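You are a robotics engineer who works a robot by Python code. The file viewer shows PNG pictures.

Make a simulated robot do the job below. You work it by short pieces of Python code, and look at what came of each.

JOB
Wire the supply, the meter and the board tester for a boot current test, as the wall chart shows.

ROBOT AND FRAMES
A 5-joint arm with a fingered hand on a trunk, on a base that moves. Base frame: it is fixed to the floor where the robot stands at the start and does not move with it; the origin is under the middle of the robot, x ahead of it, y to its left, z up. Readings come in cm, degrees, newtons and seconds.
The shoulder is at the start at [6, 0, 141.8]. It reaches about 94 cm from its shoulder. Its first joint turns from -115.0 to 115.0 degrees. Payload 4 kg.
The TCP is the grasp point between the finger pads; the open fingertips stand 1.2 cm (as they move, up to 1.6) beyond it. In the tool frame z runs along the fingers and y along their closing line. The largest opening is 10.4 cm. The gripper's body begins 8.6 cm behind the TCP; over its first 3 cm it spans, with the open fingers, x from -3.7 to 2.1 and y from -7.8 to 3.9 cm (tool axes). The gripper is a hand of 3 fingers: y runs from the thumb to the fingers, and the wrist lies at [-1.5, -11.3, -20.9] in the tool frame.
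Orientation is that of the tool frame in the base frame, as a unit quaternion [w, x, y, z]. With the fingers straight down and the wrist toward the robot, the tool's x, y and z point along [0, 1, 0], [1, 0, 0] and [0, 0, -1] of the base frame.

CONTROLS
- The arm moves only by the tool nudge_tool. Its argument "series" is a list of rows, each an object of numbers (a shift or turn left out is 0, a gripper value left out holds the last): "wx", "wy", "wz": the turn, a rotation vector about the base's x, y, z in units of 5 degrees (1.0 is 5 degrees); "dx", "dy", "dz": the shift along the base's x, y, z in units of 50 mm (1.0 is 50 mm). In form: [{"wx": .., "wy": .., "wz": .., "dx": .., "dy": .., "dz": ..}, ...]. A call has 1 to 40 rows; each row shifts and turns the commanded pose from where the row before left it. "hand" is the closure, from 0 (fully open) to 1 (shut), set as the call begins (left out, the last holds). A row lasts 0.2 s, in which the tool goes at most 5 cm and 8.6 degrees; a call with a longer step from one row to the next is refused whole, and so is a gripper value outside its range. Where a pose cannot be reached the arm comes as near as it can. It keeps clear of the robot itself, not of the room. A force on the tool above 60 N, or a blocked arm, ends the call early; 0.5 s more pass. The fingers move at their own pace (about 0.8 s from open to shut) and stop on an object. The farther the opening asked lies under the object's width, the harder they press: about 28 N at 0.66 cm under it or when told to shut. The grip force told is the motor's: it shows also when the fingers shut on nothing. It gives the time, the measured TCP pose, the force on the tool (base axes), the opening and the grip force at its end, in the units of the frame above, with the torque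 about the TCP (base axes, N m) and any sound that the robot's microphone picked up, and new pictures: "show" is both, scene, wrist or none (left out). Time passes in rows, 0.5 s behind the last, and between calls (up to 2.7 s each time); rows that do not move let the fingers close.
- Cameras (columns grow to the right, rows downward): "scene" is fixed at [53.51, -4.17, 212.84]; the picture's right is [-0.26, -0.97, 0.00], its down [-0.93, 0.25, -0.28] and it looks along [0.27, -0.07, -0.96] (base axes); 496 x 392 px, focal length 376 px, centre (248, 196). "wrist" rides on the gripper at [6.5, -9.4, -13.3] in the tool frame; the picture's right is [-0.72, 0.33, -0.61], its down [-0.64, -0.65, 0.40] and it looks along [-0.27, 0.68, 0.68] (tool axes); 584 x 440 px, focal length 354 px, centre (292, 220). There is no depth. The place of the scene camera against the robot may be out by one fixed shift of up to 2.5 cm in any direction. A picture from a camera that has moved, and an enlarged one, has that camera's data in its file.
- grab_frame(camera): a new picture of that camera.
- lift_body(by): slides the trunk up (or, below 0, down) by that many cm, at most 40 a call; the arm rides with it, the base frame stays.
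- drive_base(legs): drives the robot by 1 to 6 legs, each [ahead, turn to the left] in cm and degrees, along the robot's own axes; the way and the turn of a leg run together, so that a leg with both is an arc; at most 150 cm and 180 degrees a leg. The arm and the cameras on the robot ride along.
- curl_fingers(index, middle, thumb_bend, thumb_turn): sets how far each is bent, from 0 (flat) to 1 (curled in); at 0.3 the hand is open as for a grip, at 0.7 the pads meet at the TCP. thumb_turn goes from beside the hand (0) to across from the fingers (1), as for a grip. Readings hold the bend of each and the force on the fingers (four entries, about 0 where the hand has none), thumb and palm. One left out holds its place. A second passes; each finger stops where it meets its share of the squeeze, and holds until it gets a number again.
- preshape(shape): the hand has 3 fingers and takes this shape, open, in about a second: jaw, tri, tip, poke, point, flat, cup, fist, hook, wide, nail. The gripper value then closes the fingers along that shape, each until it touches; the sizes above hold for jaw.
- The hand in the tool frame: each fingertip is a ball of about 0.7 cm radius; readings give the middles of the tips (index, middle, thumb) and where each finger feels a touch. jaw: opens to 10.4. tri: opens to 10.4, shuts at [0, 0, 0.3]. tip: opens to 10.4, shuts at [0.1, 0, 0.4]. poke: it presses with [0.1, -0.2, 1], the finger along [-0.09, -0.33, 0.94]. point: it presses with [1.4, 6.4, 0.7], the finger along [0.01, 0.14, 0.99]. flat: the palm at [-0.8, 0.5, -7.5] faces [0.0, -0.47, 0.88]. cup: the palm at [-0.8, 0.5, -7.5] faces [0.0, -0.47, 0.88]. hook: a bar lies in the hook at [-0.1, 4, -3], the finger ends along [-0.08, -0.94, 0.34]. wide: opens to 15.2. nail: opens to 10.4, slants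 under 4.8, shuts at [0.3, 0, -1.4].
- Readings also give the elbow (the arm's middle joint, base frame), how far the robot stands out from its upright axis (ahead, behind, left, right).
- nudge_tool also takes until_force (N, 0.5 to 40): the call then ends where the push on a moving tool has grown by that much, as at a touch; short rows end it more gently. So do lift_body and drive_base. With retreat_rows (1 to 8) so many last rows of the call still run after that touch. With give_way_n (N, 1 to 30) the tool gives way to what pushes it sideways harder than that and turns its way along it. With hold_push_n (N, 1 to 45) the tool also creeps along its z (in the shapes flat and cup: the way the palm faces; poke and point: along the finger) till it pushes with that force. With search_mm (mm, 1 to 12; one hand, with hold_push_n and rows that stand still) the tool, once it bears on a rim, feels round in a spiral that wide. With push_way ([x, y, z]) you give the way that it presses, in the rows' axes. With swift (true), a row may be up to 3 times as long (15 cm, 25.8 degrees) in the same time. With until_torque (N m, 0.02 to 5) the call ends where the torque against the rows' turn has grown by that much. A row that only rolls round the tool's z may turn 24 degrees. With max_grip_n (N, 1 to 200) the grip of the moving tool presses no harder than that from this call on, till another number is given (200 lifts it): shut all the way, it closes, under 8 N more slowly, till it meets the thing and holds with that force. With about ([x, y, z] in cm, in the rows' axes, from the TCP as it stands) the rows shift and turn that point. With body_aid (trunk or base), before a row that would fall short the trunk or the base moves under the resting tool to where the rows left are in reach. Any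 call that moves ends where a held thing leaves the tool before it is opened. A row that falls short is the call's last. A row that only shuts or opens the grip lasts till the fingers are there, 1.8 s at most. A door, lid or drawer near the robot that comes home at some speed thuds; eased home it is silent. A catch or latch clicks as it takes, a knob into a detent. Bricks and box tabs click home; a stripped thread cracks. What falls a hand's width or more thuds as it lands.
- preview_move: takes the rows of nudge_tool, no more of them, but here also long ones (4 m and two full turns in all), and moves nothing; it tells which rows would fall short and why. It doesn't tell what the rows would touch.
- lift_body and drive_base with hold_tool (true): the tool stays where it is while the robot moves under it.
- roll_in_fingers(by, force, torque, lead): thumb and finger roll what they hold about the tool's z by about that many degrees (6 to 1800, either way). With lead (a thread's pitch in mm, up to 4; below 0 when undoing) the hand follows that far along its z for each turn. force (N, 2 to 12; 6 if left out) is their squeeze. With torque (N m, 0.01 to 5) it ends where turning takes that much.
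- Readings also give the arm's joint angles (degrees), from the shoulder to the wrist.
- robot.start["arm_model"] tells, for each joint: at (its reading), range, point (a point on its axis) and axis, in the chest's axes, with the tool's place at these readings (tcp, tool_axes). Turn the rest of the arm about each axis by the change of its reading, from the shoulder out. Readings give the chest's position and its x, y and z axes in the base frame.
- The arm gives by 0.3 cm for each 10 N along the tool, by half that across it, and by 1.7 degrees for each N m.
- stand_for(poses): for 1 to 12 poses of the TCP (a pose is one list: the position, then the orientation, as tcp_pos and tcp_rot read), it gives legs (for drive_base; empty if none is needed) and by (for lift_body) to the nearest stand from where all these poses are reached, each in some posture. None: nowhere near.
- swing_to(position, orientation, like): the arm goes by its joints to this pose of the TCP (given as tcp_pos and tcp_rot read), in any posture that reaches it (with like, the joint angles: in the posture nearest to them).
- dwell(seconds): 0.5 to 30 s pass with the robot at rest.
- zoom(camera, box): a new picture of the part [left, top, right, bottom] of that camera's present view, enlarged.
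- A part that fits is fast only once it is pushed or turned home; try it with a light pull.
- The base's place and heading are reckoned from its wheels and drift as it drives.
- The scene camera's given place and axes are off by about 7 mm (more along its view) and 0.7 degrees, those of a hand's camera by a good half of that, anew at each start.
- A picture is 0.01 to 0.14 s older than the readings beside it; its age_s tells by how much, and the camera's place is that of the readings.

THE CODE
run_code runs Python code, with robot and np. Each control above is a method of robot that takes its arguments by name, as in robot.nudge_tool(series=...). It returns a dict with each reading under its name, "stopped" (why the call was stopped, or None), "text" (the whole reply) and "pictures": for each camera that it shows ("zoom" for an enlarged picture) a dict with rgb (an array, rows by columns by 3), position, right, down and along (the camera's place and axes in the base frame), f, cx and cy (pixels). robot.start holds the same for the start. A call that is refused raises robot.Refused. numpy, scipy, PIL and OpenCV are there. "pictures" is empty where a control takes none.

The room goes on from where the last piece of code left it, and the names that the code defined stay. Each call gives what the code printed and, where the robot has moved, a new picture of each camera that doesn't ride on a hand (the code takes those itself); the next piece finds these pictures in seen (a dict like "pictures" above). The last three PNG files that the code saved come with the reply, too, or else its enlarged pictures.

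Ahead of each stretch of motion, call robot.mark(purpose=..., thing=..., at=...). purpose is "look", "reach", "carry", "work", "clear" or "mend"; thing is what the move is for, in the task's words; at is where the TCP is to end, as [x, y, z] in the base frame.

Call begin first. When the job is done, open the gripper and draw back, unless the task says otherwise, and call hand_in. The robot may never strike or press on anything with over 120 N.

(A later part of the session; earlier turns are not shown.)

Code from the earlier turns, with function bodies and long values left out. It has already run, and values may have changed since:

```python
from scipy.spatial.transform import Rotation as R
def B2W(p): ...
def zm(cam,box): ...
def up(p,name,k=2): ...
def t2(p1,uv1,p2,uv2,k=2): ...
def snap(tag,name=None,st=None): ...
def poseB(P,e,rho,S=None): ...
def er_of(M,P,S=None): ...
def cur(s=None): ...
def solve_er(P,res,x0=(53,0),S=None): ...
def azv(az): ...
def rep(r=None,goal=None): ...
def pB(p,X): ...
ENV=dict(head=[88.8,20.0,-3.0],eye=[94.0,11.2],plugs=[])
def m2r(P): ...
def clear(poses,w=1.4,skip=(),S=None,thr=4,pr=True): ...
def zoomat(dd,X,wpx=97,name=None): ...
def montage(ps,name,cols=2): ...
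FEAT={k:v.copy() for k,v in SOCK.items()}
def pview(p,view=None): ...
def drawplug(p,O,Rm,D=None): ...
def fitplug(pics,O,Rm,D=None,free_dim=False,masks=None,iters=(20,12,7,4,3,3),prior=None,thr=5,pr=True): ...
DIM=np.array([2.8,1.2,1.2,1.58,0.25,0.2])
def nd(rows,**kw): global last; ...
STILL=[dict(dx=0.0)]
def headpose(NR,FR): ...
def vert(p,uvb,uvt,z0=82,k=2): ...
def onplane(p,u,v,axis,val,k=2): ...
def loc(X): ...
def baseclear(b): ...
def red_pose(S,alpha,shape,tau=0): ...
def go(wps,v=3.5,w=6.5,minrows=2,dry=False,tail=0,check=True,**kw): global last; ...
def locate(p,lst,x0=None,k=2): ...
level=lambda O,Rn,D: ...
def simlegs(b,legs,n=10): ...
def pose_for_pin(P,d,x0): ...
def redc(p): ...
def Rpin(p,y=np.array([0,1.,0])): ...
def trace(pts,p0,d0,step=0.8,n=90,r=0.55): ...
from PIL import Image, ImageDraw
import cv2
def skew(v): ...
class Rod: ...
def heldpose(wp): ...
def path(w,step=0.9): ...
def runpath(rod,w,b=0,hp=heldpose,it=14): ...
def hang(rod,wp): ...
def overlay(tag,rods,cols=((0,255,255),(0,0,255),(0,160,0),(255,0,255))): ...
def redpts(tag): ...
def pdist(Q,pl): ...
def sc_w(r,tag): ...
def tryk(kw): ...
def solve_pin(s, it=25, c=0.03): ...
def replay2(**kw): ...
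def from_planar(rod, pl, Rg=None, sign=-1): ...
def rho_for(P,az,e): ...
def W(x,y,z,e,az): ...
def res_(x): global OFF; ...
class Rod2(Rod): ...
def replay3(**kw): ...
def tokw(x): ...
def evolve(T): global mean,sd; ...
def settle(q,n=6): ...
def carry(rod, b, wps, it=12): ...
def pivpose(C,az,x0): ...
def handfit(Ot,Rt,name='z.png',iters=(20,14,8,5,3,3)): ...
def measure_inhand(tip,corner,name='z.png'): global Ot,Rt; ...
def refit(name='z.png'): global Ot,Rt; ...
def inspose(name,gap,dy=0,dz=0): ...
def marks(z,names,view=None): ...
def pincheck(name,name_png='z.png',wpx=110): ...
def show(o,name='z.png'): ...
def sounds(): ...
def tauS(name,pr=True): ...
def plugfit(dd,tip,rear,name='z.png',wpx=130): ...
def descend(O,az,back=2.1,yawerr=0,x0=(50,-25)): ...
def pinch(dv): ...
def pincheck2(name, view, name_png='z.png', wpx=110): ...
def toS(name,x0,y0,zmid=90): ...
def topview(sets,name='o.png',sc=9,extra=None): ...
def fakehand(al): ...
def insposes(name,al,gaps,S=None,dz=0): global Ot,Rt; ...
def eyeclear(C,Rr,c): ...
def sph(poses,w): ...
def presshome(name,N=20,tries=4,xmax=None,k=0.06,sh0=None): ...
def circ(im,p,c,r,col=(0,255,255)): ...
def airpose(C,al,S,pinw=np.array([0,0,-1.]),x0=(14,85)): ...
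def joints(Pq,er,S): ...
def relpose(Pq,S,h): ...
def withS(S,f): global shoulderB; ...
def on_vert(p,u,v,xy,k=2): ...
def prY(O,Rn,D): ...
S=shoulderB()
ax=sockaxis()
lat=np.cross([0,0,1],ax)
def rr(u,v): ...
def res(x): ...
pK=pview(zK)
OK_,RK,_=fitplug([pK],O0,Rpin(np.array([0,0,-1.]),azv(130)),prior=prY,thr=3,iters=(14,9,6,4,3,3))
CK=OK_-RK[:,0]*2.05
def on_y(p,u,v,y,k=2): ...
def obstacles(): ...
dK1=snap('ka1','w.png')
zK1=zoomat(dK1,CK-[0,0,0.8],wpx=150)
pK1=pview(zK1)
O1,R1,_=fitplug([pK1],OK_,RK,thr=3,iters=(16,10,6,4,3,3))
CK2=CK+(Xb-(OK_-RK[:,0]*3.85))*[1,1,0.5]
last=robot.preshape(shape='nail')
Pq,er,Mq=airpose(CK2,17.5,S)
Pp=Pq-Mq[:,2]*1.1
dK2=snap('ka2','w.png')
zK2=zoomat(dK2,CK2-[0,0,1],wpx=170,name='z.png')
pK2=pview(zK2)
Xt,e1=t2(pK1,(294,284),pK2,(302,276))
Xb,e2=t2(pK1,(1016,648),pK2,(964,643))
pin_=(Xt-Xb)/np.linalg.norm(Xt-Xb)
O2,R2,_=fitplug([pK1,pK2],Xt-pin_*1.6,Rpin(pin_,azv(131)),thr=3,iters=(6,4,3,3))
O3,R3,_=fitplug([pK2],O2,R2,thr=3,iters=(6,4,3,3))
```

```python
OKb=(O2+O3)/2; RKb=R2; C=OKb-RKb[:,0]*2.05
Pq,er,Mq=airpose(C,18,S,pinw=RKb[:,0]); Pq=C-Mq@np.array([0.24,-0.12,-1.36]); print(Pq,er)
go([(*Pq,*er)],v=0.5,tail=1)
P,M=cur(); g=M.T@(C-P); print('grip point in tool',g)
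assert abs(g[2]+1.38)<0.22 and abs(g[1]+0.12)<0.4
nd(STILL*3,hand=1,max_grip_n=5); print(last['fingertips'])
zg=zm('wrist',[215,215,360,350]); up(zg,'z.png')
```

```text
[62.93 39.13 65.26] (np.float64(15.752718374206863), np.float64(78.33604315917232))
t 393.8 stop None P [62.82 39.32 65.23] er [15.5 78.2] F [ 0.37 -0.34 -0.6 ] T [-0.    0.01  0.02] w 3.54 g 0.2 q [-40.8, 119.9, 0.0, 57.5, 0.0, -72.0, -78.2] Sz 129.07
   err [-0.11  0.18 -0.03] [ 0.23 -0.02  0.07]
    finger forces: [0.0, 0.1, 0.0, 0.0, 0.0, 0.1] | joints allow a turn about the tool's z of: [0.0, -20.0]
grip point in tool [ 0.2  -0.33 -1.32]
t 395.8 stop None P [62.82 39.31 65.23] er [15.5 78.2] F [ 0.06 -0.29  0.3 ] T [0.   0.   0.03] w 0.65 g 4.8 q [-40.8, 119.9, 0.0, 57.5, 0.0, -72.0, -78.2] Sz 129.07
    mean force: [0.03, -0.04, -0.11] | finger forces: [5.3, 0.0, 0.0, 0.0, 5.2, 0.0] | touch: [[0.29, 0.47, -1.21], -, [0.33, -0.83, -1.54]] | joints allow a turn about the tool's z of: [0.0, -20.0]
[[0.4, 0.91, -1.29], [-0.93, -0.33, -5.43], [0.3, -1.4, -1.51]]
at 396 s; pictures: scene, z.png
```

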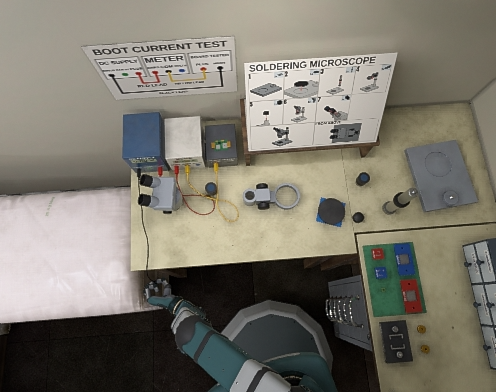

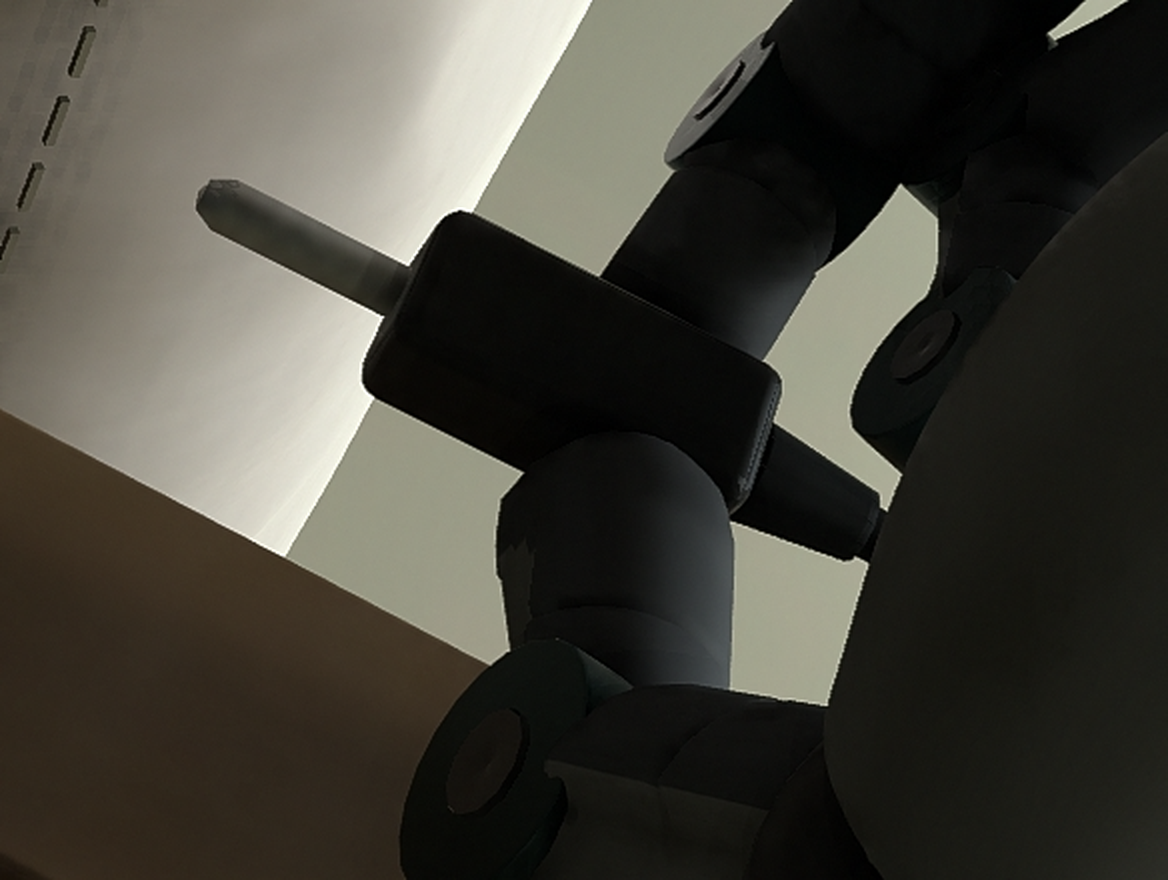

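```python
nd(STILL*2,hand=1,max_grip_n=12)
nd(STILL*2,hand=1,max_grip_n=28); print(last['fingertips'])
P,M=cur(); ft=np.array(last['fingertips'])
Rt=Rpin(M.T@RKb[:,0],np.array([0,1,0.0])); Ot=(ft[0]+ft[2])/2+Rt[:,0]*2.15
zg=zm('wrist',[215,215,360,350]); Image.fromarray(cv2.resize((255*(zg['rgb']/255.)**0.5).astype(np.uint8),None,fx=2,fy=2,interpolation=cv2.INTER_CUBIC)).save('g.png')
refit()
```

```text
t 396.8 stop None P [62.81 39.31 65.23] er [15.5 78.2] F [-0.06  0.29  0.7 ] T [0.04 0.02 0.01] w 0.5 g 11.6 q [-40.8, 119.9, 0.0, 57.5, 0.0, -72.0, -78.2] Sz 129.07
    mean force: [-0.05, -0.13, 0.19] | finger forces: [10.9, 0.1, 0.1, 0.0, 11.0, 0.0] | touch: [[0.51, 0.35, -1.25], -, [0.43, -0.83, -1.38]] | joints allow a turn about the tool's z of: [0.0, -20.0]
t 397.7 stop None P [62.81 39.31 65.22] er [15.5 78.2] F [0.18 0.64 0.5 ] T [-0.01 -0.02  0.03] w 0.38 g 28.8 q [-40.8, 119.9, 0.0, 57.5, 0.0, -72.0, -78.2] Sz 129.07
    mean force: [-0.13, 0.07, 0.09] | finger forces: [27.8, 0.0, 0.0, 0.1, 26.1, 0.0] | touch: [[0.38, 0.45, -1.17], -, [0.32, -0.87, -1.32]] | joints allow a turn about the tool's z of: [0.0, -20.0]
[[0.38, 0.8, -1.3], [-0.91, -0.25, -5.82], [0.32, -1.26, -1.44]]
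fit n 188 med 0.18 inl 0.99 sd [0.01 0.02 0.03 1.25 0.92 0.7 ]
in hand O [ 2.33 -0.4  -0.82] axis [ 0.96 -0.07  0.26] alpha 15.1 yaw -3.8 roll 2.8 tip [ 3.85 -0.5  -0.41]
tips in plug [-2.08  1.06  0.01] [-2.04 -1.   -0.04]
at 398 s; pictures: scene, g.png, z.png
```

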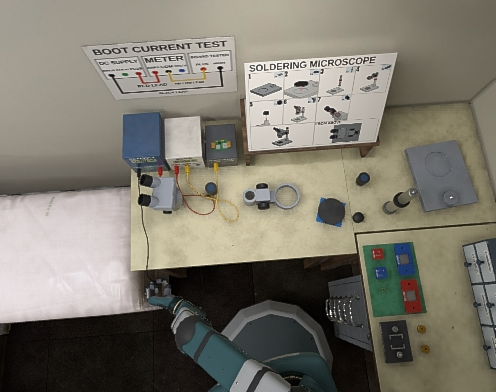

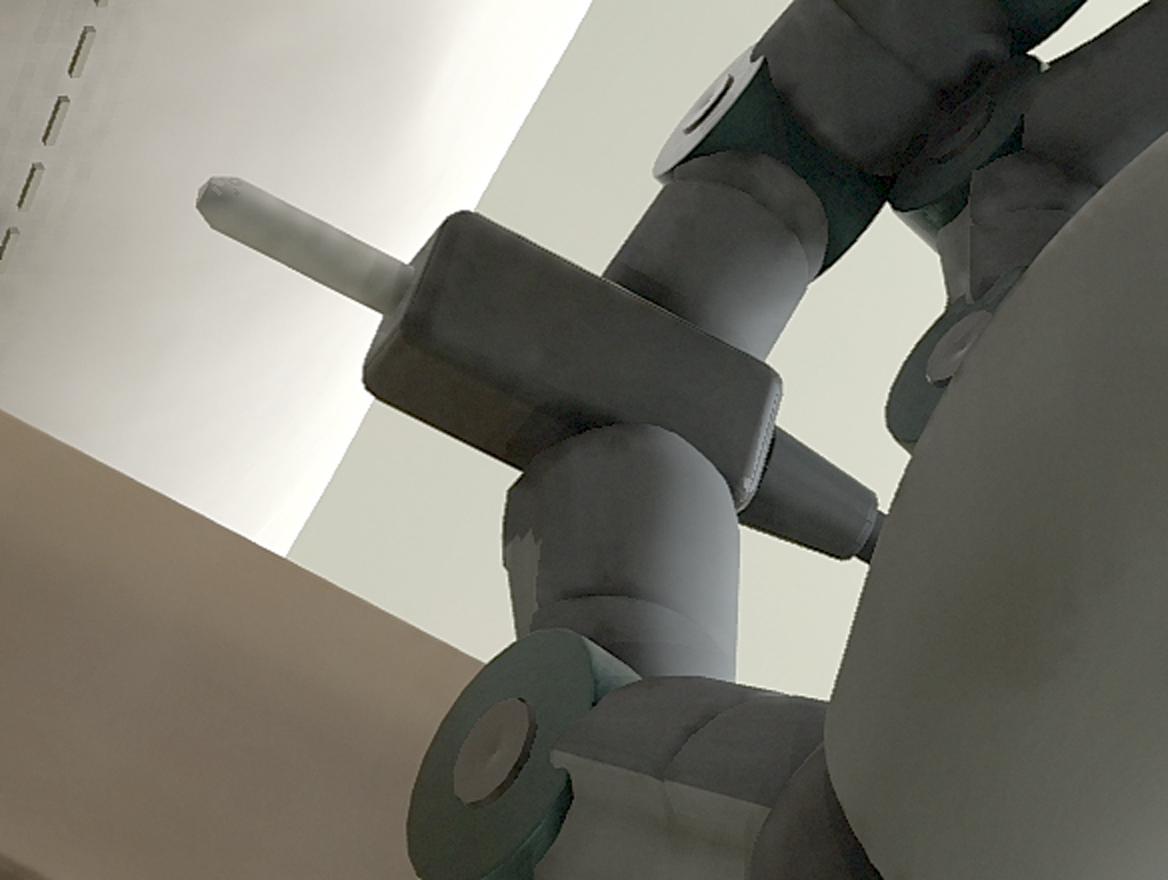

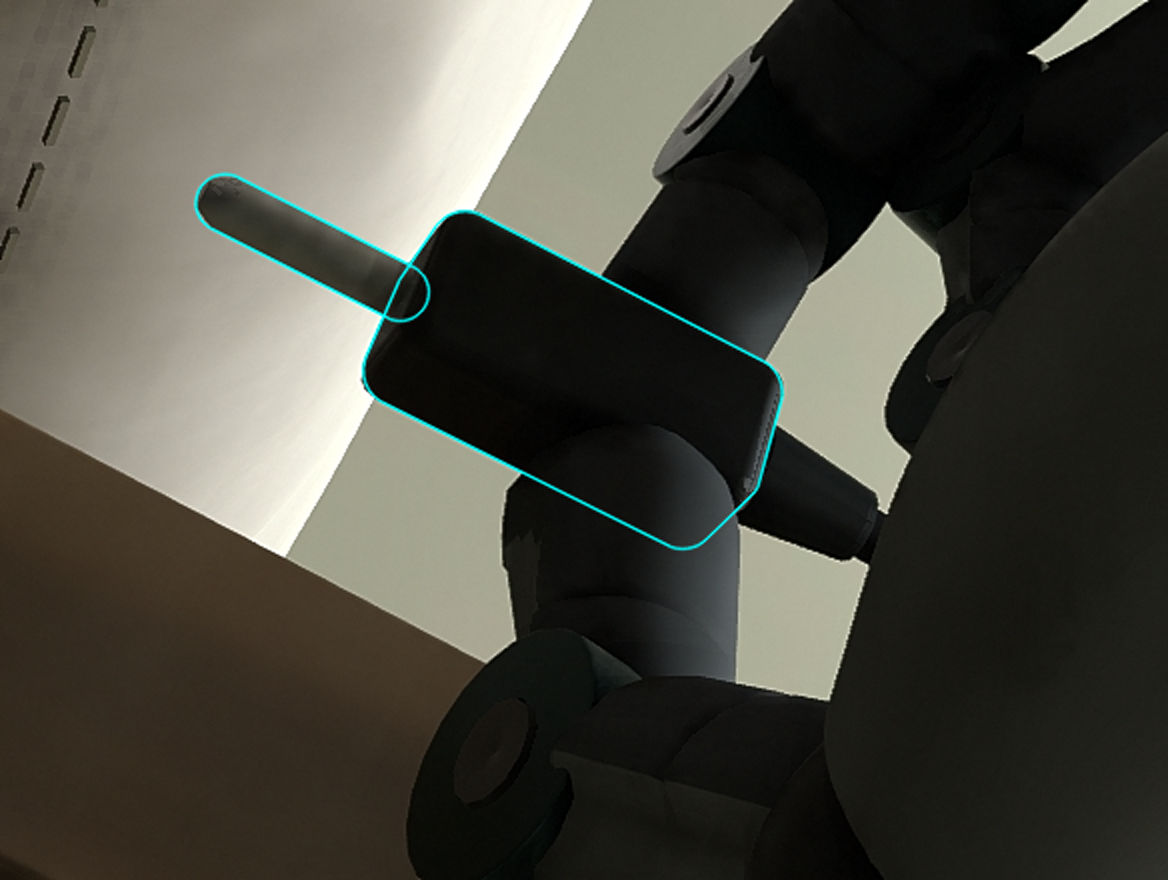

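```python
B0=m2r(FEAT['MINUS'])-ax*3.85; HC=m2r([*ENV['head'][:2],0])[:2]; EC=m2r([*ENV['eye'],0])[:2]; print(B0,HC,EC)
def taut(Rr):
    # shortest way from the MINUS boot round the front of head and eyepiece
    pts=[B0[:2],Rr[:2]]; th=np.linspace(0,2*np.pi,72,endpoint=False); U=np.c_[np.cos(th),np.sin(th)]
    obs=np.r_[HC+3.95*U,EC+2.2*U]; cur_=B0[:2]; L=0; via=[]
    for _ in range(80):
        d=Rr[:2]-cur_; v=obs-cur_; t=v@d/(d@d); crs=d[0]*v[:,1]-d[1]*v[:,0]
        m=(crs<-1e-6)&(t>1e-6)&(t<1)
        if not m.any(): break
        ang=np.arctan2(crs,v@d); j=np.where(m)[0][ang[m].argmin()]; L+=np.linalg.norm(obs[j]-cur_); cur_=obs[j]; via.append('H' if j<72 else 'E')
    L+=np.linalg.norm(Rr[:2]-cur_); return np.hypot(L,Rr[2]-B0[2]),''.join(sorted(set(via)))
for g_,dy,dz in ((3,0.3,3.0),(1.5,0,1.0),(0.55,0,0),(-1.58,0,0),(-1.95,0,0)):
    w_=inspose('TM',g_,dy,dz); Pq=np.array(w_[:3]); Mq=poseB(Pq,*w_[3:]); print(g_,np.round(w_,1),joints(Pq,w_[3:],S),{k:v[:2] for k,v in clear([(Pq,Mq)],0.5,thr=2.2,pr=False).items()},taut(Pq+Mq@(Ot-3.85*Rt[:,0])))
wS=inspose('TM',3,0.3,3.0)
Wb=[(61.8,38.7,74,17,75),(60.3,35.5,85,24,50),(63,26,91,28,3),(69,15,93,32,-45),(75.5,8,93,42,-75)]
ps=go(Wb,v=3,dry=True); clear(ps,0.5,thr=5)
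ps2=go(Wb+[(82,6.5,92.5,62,-97),(88.5,7.5,91,76,-106),wS],v=3,dry=True); clear(ps2,0.5,thr=4)
for P_,M_ in ps2[::2]:
    rear=P_+M_@(Ot-3.85*Rt[:,0]); pin=M_@Rt[:,0]; L_,via=taut(rear)
    print(P_.round(1),np.round(er_of(M_,P_)),'rear',rear.round(1),'pin az %.0f el %.0f'%(np.degrees(np.arctan2(pin[1],pin[0])),np.degrees(np.arcsin(pin[2]))),'taut %.1f'%L_,via)
```

```text
[95.96 39.25 86.12] [87.32 28.08] [90.41 14.17]
3 [  93.3    8.    87.9   80.2 -110.7] r 58.6 D 61.4 q2 72 fore -45 q6 35 {} (np.float64(39.747122582845364), 'EH')
1.5 [  94.8    7.7   85.9   80.2 -110.2] r 60.1 D 63.4 q2 77 fore -43 q6 38 {'holder': (1.7, 'body')} (np.float64(40.694329292243815), 'EH')
0.55 [  95.7    7.7   84.9   80.2 -110.1] r 61.0 D 64.6 q2 81 fore -41 q6 40 {'table': (2.0, 'index'), 'holder': (1.5, 'body'), 'plug12.4': (2.0, 'thumb')} (np.float64(41.28409127416724), 'EH')
-1.58 [  97.8    7.7   84.9   80.3 -109.9] r 63.1 D 66.6 q2 85 fore -35 q6 45 {'table': (2.0, 'index'), 'tester': (1.2, 'thumb'), 'shelf': (1.2, 'body'), 'legL': (1.4, 'index'), 'plug12.4': (1.9, 'thumb')} (np.float64(42.85119486475382), 'EH')
-1.95 [  98.2    7.7   84.9   80.3 -109.8] r 63.5 D 67.0 q2 86 fore -34 q6 46 {'table': (2.0, 'index'), 'tester': (0.8, 'thumb'), 'shelf': (0.9, 'body'), 'legL': (1.1, 'index'), 'plug12.4': (1.9, 'thumb')} (np.float64(43.146441587477), 'EH')
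34 every row is in reach
clear {'table': (3.1, 'thumb', 2), 'sack': (2.7, 'index', 0)} n 34
43 every row is in reach
clear {'table': (3.1, 'thumb', 2), 'holder': (2.2, 'middle', 41), 'sack': (2.7, 'index', 0)} n 43
[62.7 39.3 66.2] [16. 78.] rear [61.5 38.8 68.1] pin az -121 el -84 taut 38.9 
[62.2 39.  71.1] [16. 77.] rear [61.  38.5 73. ] pin az -134 el -83 taut 37.3 
[61.4 38.2 76.9] [18. 72.] rear [60.4 37.7 79. ] pin az -160 el -79 taut 36.3 
[60.6 36.8 82.1] [22. 60.] rear [60.  36.3 84.3] pin az 178 el -69 taut 36.1 
[60.3 35.2 85.4] [24. 48.] rear [60.  34.5 87.6] pin az 166 el -58 taut 36.3 
[60.6 33.2 87.5] [26. 37.] rear [60.6 32.3 89.6] pin az 155 el -48 taut 36.2 
[61.3 30.9 89. ] [26. 25.] rear [61.4 29.8 91. ] pin az 146 el -38 taut 36.2 
[62.1 28.5 90.1] [27. 15.] rear [62.3 27.2 92. ] pin az 138 el -28 taut 36.3 
[62.9 26.2 90.9] [28.  4.] rear [63.1 24.7 92.6] pin az 129 el -19 taut 36.5 
[63.9 23.9 91.6] [29. -7.] rear [64.  22.1 93. ] pin az 121 el -10 taut 36.9 
[65.  21.5 92.2] [ 29. -17.] rear [65.  19.6 93.4] pin az 112 el -1 taut 37.4 
[66.3 19.2 92.6] [ 30. -27.] rear [66.1 17.1 93.6] pin az 102 el 8 taut 38.0 H
[67.8 16.8 92.9] [ 31. -37.] rear [67.3 14.7 93.7] pin az 92 el 16 taut 38.6 H
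[69.4 14.4 93. ] [ 32. -48.] rear [68.6 12.3 93.5] pin az 81 el 23 taut 39.3 H
[71.4 11.8 93. ] [ 35. -57.] rear [70.2  9.8 93.4] pin az 68 el 29 taut 40.3 H
[73.6  9.3 93. ] [ 38. -67.] rear [72.2  7.5 93.3] pin az 54 el 32 taut 41.2 H
[76.1  7.8 93. ] [ 43. -77.] rear [74.5  6.2 93.2] pin az 39 el 32 taut 41.5 H
[78.5  6.9 92.9] [ 51. -87.] rear [76.7  5.6 93.2] pin az 26 el 28 taut 41.3 H
[81.3  6.5 92.6] [ 60. -95.] rear [79.4  5.4 93.2] pin az 15 el 20 taut 40.9 H
[85.6  7.  91.9] [  71. -103.] rear [83.7  6.1 92.8] pin az 8 el 10 taut 39.9 H
[90.9  7.8 89.7] [  79. -109.] rear [89.1  7.  90.9] pin az 2 el 2 taut 39.4 H
[93.3  8.  87.9] [  80. -111.] rear [91.5  7.3 89.1] pin az 0 el 0 taut 39.7 EH
at 398 s; pictures: scene
```

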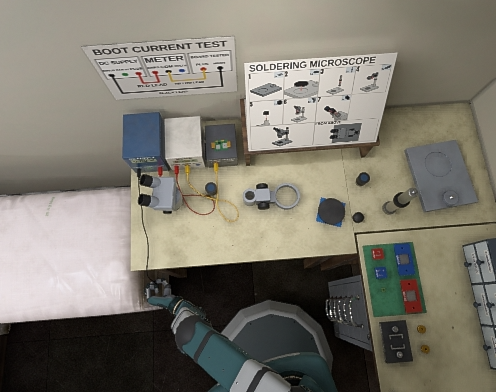

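```python
Wb=[(61.8,38.7,74,17,75),(60.0,35.5,85,22,50),(61.5,26,91,23,2),(66.5,15,93,20,-48),(73,6.5,93,25,-78)]
ps=go(Wb,v=3,dry=True); clear(ps,0.5,thr=5)
for P_,M_ in ps[::3]+ps[-1:]:
    rear=P_+M_@(Ot-3.85*Rt[:,0]); pin=M_@Rt[:,0]; L_,via=taut(rear)
    print(P_.round(1),np.round(er_of(M_,P_)),'rear',rear.round(1),'pin az %.0f el %.0f'%(np.degrees(np.arctan2(pin[1],pin[0])),np.degrees(np.arcsin(pin[2]))),'taut %.1f'%L_,via)
robot.mark(purpose='carry',thing='black lead plug to board tester MINUS',at=list(B2W(np.array(inspose('TM',-1.58)[:3]))))
go(Wb,v=3)
dC=snap('kc1','w.png'); zs=zm('scene',[120,145,280,290]); up(zs,'z.png')
```

```text
33 every row is in reach
clear {'table': (3.1, 'thumb', 2), 'sack': (2.7, 'index', 0)} n 33
[62.7 39.3 66.2] [16. 78.] rear [61.6 38.8 68.1] pin az -121 el -84 taut 38.8 
[61.8 38.7 74.1] [17. 75.] rear [60.7 38.2 76.1] pin az -145 el -82 taut 36.7 
[60.3 36.8 82.2] [21. 60.] rear [59.7 36.2 84.4] pin az 175 el -69 taut 36.4 
[60.1 34.1 86.6] [22. 42.] rear [59.9 33.2 88.7] pin az 157 el -53 taut 36.7 
[60.5 30.7 89.1] [23. 24.] rear [60.6 29.5 91. ] pin az 143 el -37 taut 37.0 
[61.2 27.1 90.6] [23.  7.] rear [61.4 25.6 92.3] pin az 131 el -22 taut 37.7 
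[62.2 23.7 91.7] [23. -9.] rear [62.2 21.8 92.9] pin az 120 el -7 taut 38.6 
[63.7 20.2 92.5] [ 21. -25.] rear [63.4 18.1 93.3] pin az 108 el 9 taut 39.5 
[65.6 16.6 93. ] [ 20. -42.] rear [65.  14.4 93.3] pin az 94 el 23 taut 40.4 H
[68.1 12.5 93. ] [ 21. -57.] rear [67.  10.5 93. ] pin az 78 el 37 taut 41.6 H
[71.7  8.1 93. ] [ 24. -73.] rear [70.2  6.4 92.7] pin az 55 el 46 taut 43.1 H
[73.   6.5 93. ] [ 25. -78.] rear [71.3  5.  92.6] pin az 46 el 48 taut 43.7 H
t 404.8 stop None P [72.9   6.46 92.94] er [ 24.5 -78. ] F [-0.5   0.52  0.5 ] T [ 0.02 -0.01  0.03] w 0.38 g 27.5 q [5.6, 71.2, 0.0, 131.2, 0.0, -87.7, 78.1] Sz 129.07
   err [-0.1  -0.04 -0.06] [ 0.04 -0.47 -0.08]
    finger forces: [27.3, 0.0, 0.0, 0.0, 26.3, 0.0] | touch: [[0.39, 0.43, -1.37], -, [0.27, -0.74, -1.25]] | joints allow a turn about the tool's z of: [30.0, 0.0]
at 405 s; pictures: scene, w.png, z.png
```

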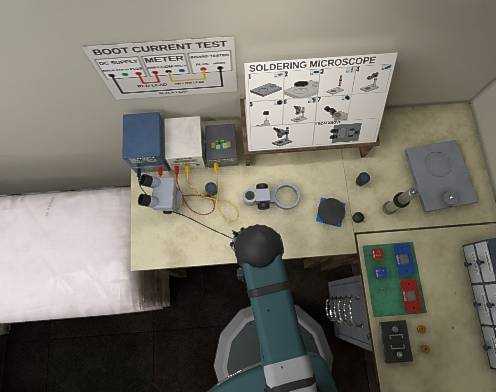

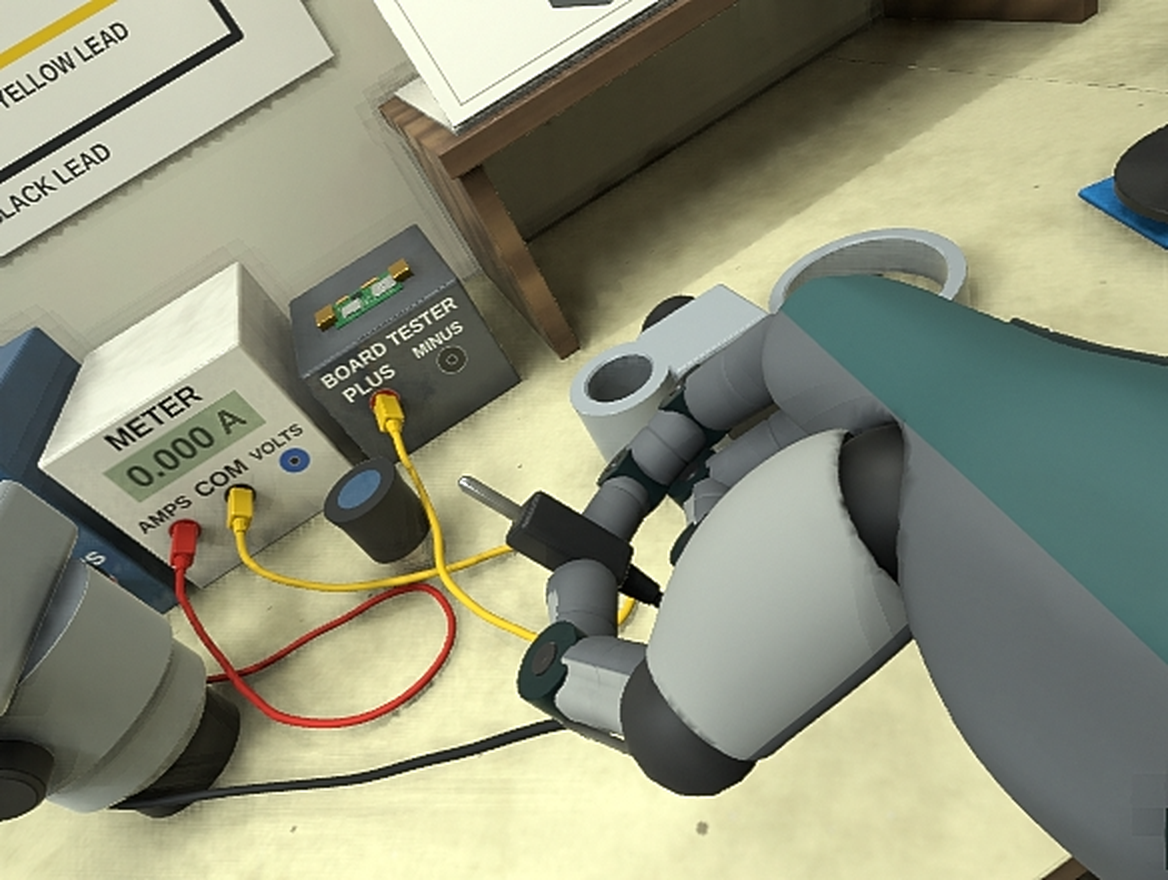

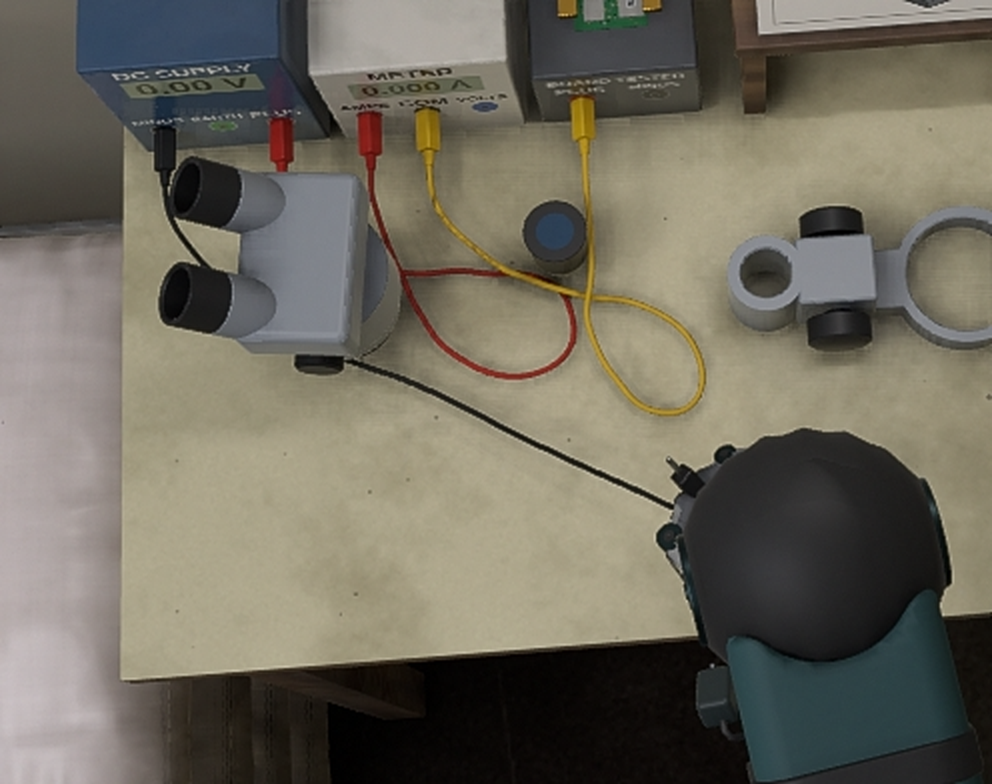

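```python
print(last['fingertips'])
zg=zm('wrist',[215,215,360,350]); Image.fromarray(cv2.resize((255*(zg['rgb']/255.)**0.5).astype(np.uint8),None,fx=2,fy=2,interpolation=cv2.INTER_CUBIC)).save('g.png')
OtK,RtK=Ot.copy(),Rt.copy()
refit()
```

```text
[[0.43, 0.76, -1.24], [-0.94, -0.18, -5.88], [0.32, -1.26, -1.44]]
fit n 196 med 0.21 inl 0.98 sd [0.01 0.02 0.03 1.22 0.84 0.64]
in hand O [ 2.42 -0.37 -0.94] axis [ 0.98 -0.04  0.19] alpha 10.9 yaw -2.4 roll 2.2 tip [ 3.97 -0.44 -0.64]
tips in plug [-2.05  1.05  0.04] [-2.11 -0.98 -0.07]
at 405 s; pictures: g.png, z.png
```

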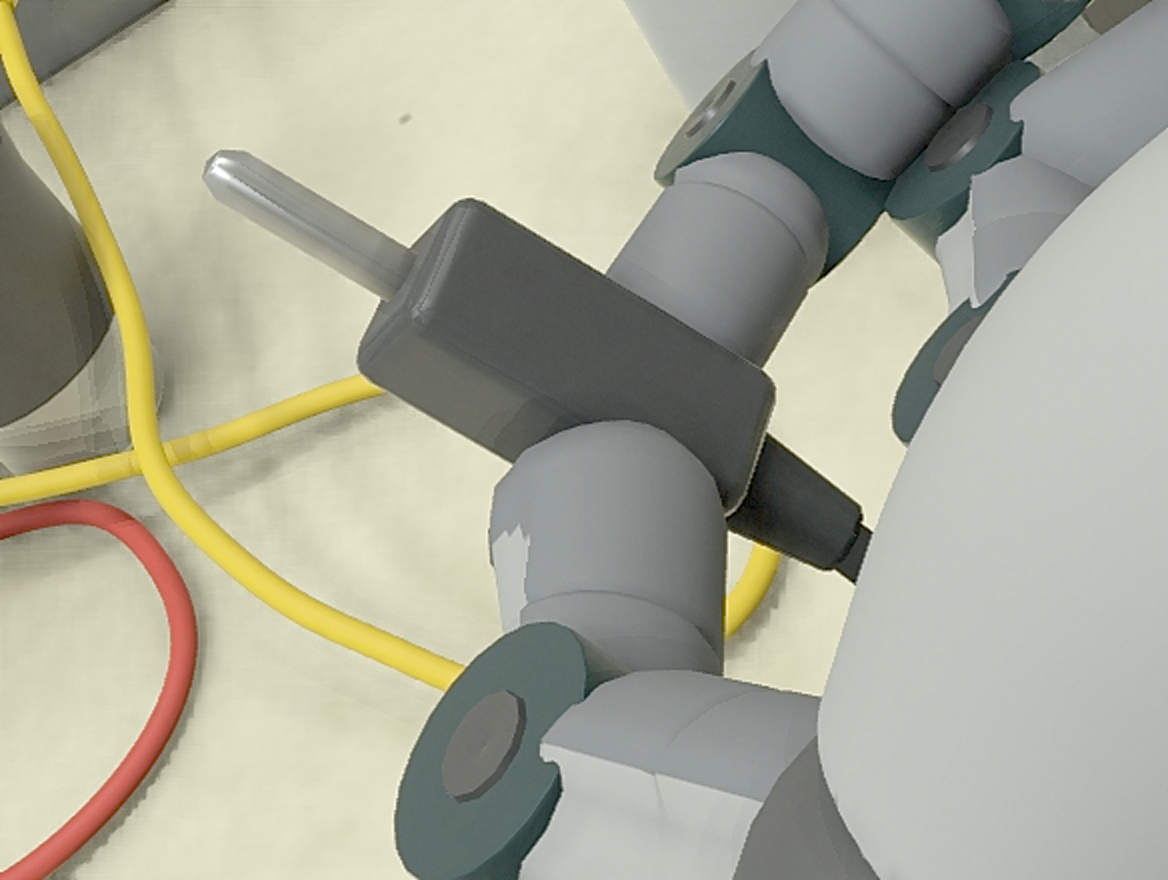

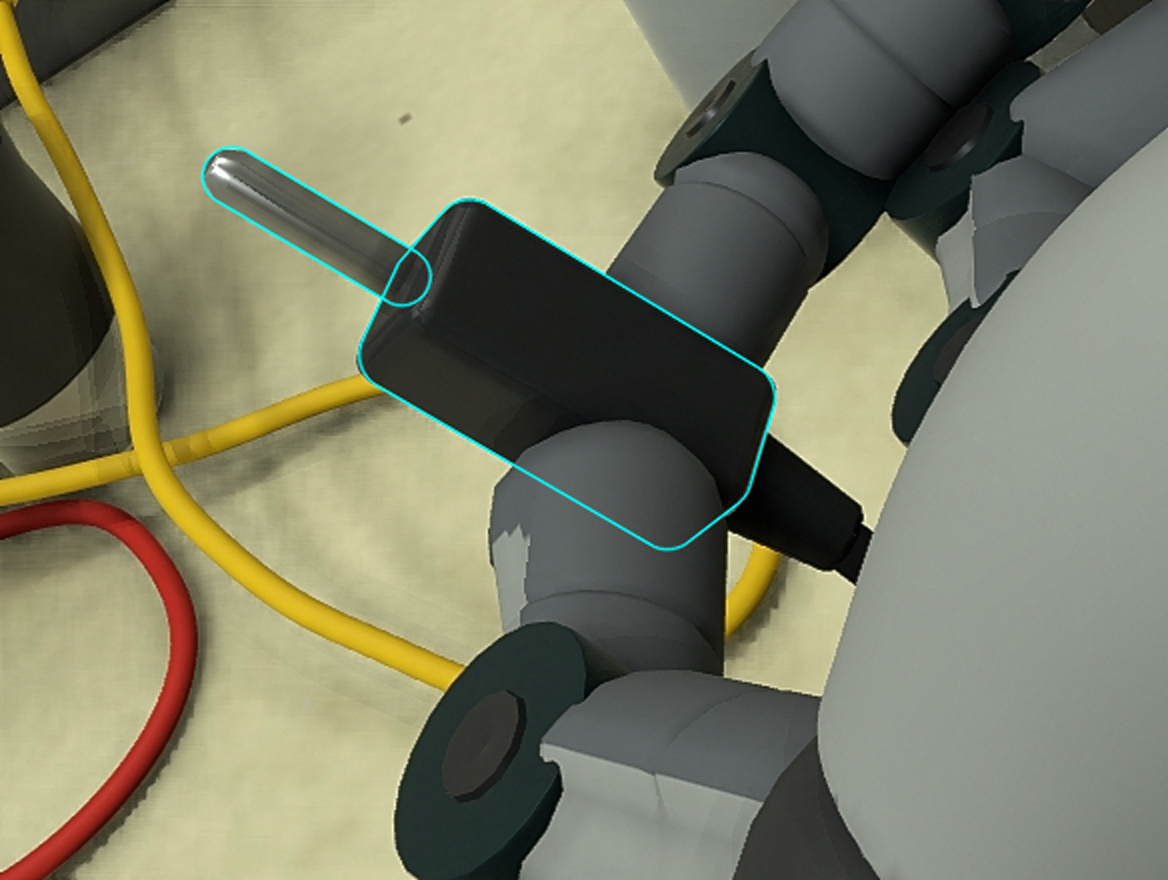

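```python
def need(P_,M_,lam=2.0):
    global B0
    sv=B0; B0=sv-ax*2.1; pin=M_@Rt[:,0]; st=P_+M_@(Ot-5.95*Rt[:,0])
    L_,via=taut(st); B0=sv
    tgt=np.r_[HC+3.2*azv(190)[:2],85] if 'E' not in via else np.r_[EC+2.2*azv(215)[:2],86]
    d=tgt-st; d/=np.linalg.norm(d); th=np.arccos(np.clip(-pin@d,-1,1))
    return round(float(L_-0.7+4.2+2*lam*(1-np.cos(th/2))+0.3),1),via,round(float(np.degrees(th)))
print('now',need(*cur()))
def inspose_al(name,al,gap,dy=0,dz=0):
    # hand turned as for a pin at angle al; the real pin tip is put on the aim point
    pin=Rt[:,0]; cur_al=np.degrees(np.arcsin(pin[2])); pv=R.from_rotvec(Rt[:,1]*np.radians(-(al-cur_al))).apply(pin)
    T=m2r(FEAT[name])-gap*ax+lat*dy+np.array([0,0,dz]); tip=Ot+pin*DIM[3]; Pq=T-3*ax
    for _ in range(4):
        er,_r=solve_er(Pq,lambda M:M@pv-ax,(80,-105)); Mq=poseB(Pq,*er); Pq=T-Mq@tip
    return (*Pq,*er)
wS=inspose_al('TM',16,3,0.3,2.8); print(np.round(wS,1))
Wd=[(77.5,8.3,92.3,42,-88),(84,8.3,91.8,66,-101),(89.5,8,90.6,77,-108),wS]
ps=go(Wd,v=2.4,dry=True); clear(ps,0.5,thr=4)
for P_,M_ in ps: print(P_.round(1),np.round(er_of(M_,P_)),need(P_,M_))
w_=inspose('TM',-1.58); print('final',need(np.array(w_[:3]),poseB(np.array(w_[:3]),*w_[3:])))
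```

```text
now (48.6, 'H', 114)
[  93.2    8.2   87.4   78.7 -110.5]
14 every row is in reach
clear {'holder': (1.9, 'middle', 13), 'plug12.4': (3.8, 'thumb', 13)} n 14
[73.4  6.7 92.9] [ 26. -79.] (48.2, 'H', 114)
[74.4  7.3 92.7] [ 30. -81.] (47.3, 'H', 115)
[75.9  8.  92.5] [ 36. -85.] (46.0, 'H', 115)
[77.3  8.3 92.3] [ 41. -88.] (45.1, 'H', 114)
[78.8  8.3 92.2] [ 47. -91.] (44.5, 'H', 113)
[80.1  8.3 92.1] [ 53. -94.] (43.9, 'H', 110)
[81.5  8.3 92. ] [ 58. -97.] (43.4, 'H', 108)
[83.2  8.3 91.9] [  64. -100.] (42.8, 'H', 103)
[85.2  8.3 91.6] [  69. -103.] (42.2, 'H', 98)
[87.5  8.1 91.2] [  74. -106.] (41.9, 'H', 90)
[89.7  8.  90.5] [  77. -108.] (41.7, 'H', 83)
[91.7  8.1 89.2] [  78. -110.] (41.5, 'H', 77)
[92.7  8.2 88. ] [  79. -110.] (41.5, 'H', 73)
[93.2  8.2 87.4] [  79. -111.] (41.5, 'H', 72)
final (43.8, 'EH', 48)
at 405 s; pictures: scene
```

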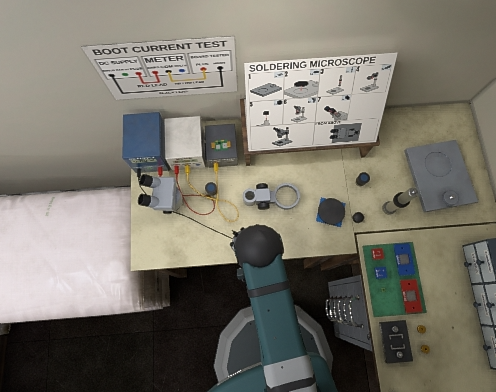

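```python
go(Wd,v=2.4,tail=1)
dD=snap('tm1','w.png'); zs=zm('scene',[120,130,280,275]); up(zs,'z.png')
refit('g.png')
```

```text
t 408.2 stop None P [92.96  8.2  87.56] er [  79.  -110.6] F [-0.23  0.16  0.6 ] T [ 0.01 -0.03 -0.03] w 0.38 g 27.8 q [6.0, 72.2, 0.0, 70.3, 0.0, 26.5, 110.6] Sz 129.07
   err [-0.29 -0.03  0.12] [-0.09  0.28 -0.01]
    finger forces: [26.4, 0.0, 0.0, 0.0, 26.1, 0.0] | touch: [[0.39, 0.45, -1.22], -, [0.3, -0.76, -1.41]] | joints allow a turn about the tool's z of: [0.0, 0.0]
fit n 193 med 0.21 inl 0.99 sd [0.01 0.02 0.03 1.23 0.91 0.71]
in hand O [ 2.42 -0.34 -0.85] axis [ 0.98 -0.02  0.22] alpha 12.6 yaw -1.4 roll 2.4 tip [ 3.97 -0.37 -0.51]
tips in plug [-2.17  0.99 -0.08] [-2.1  -1.01 -0.18]
at 408 s; pictures: scene, w.png, z.png, g.png
```

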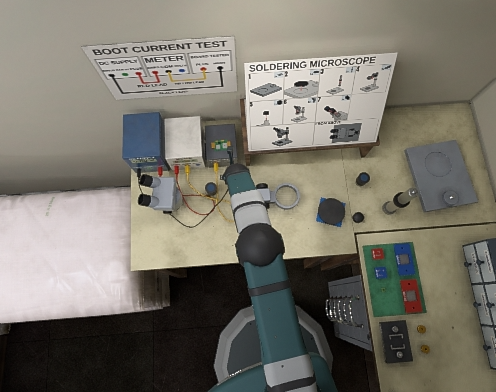

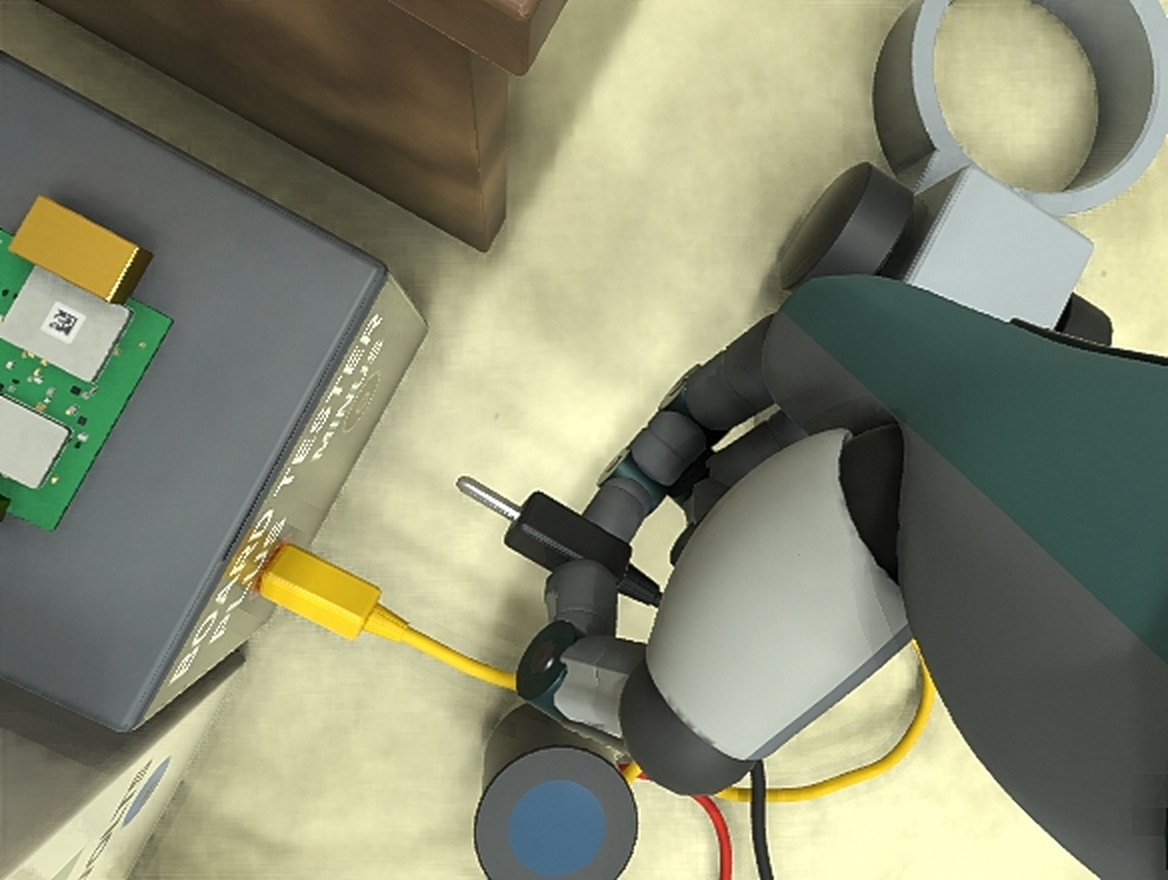

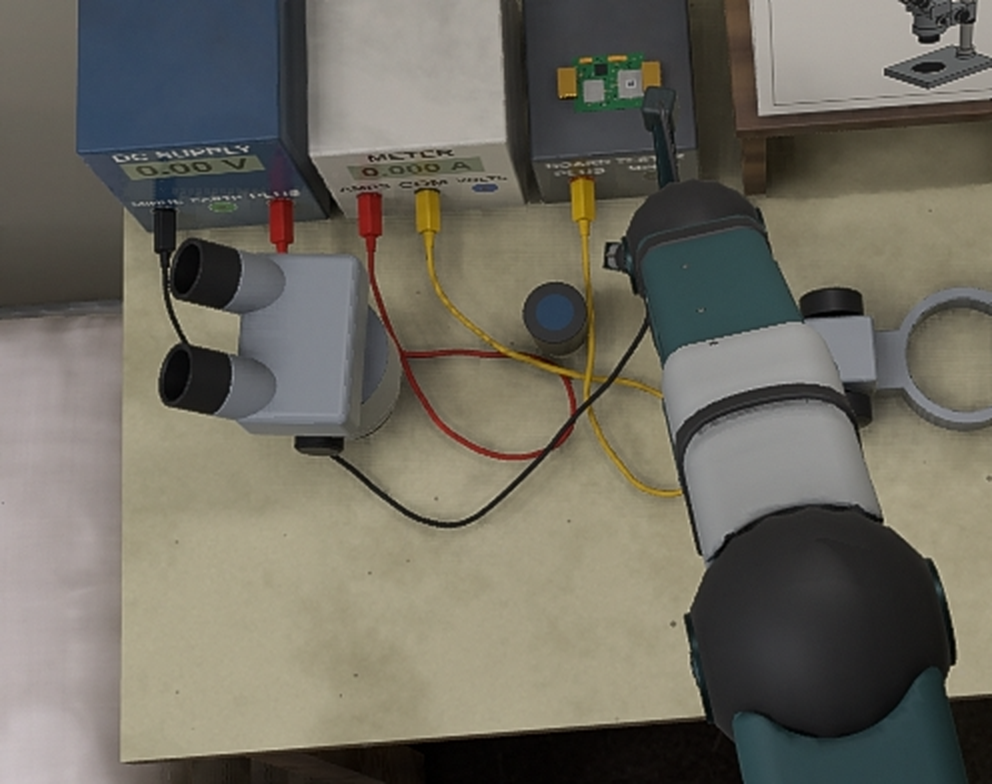

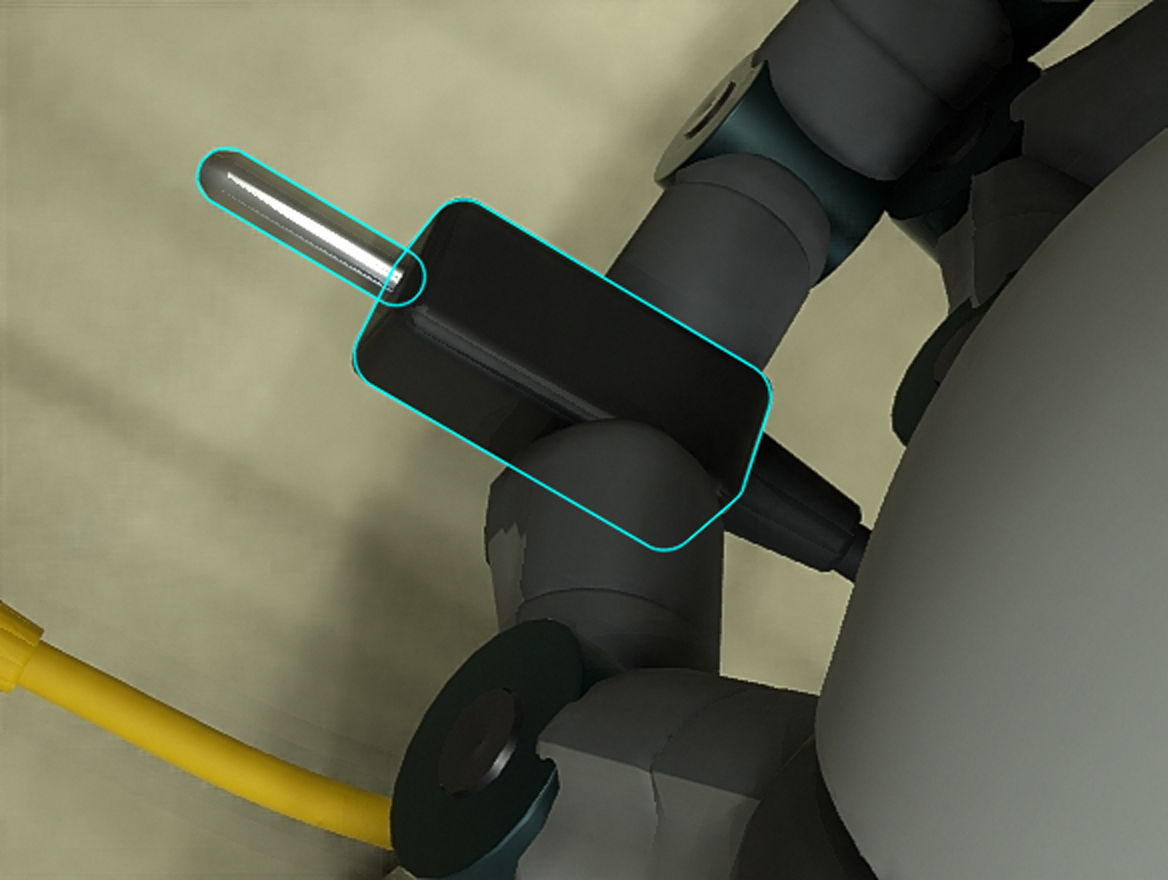

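```python
Ot=(Ot+np.array([2.42,-0.37,-0.94])*1.5)/2.5; Rt=Rpin(Rt[:,0]+1.5*np.array([0.981,-0.042,0.189]),Rt[:,1]); print(Ot,Rt[:,0],Ot+1.58*Rt[:,0])
z1=zoomat(dD,m2r(FEAT['TM']),wpx=110); zv=zoomat(dD,m2r(FEAT['VOLTS']),wpx=110)
montage([marks(z1,['TM']),marks(zv,['VOLTS'])],'z.png')
im=np.ascontiguousarray(dD['pic']['rgb']).copy(); p_=pview(dD['pic'])
for X in ([99,2.4,95.3],[99,2.4,96.8],[100.3,1.7,82],[100.3,0,82],[100.3,1.7,95.3],[100.6,4.8,89.8],[100.6,4.8,82],[92,-3.1,87.1]):
    u,v=pB(p_,m2r(X)); cv2.drawMarker(im,(int(round(u)),int(round(v))),(0,255,255),cv2.MARKER_CROSS,6,1)
circ(im,p_,m2r([*ENV['eye'],87.8]),2.0)
show(im,'w.png')
```

```text
[ 2.42 -0.36 -0.9 ] [ 0.98 -0.03  0.2 ] [ 3.97 -0.41 -0.59]
at 408 s; pictures: z.png, w.png
```

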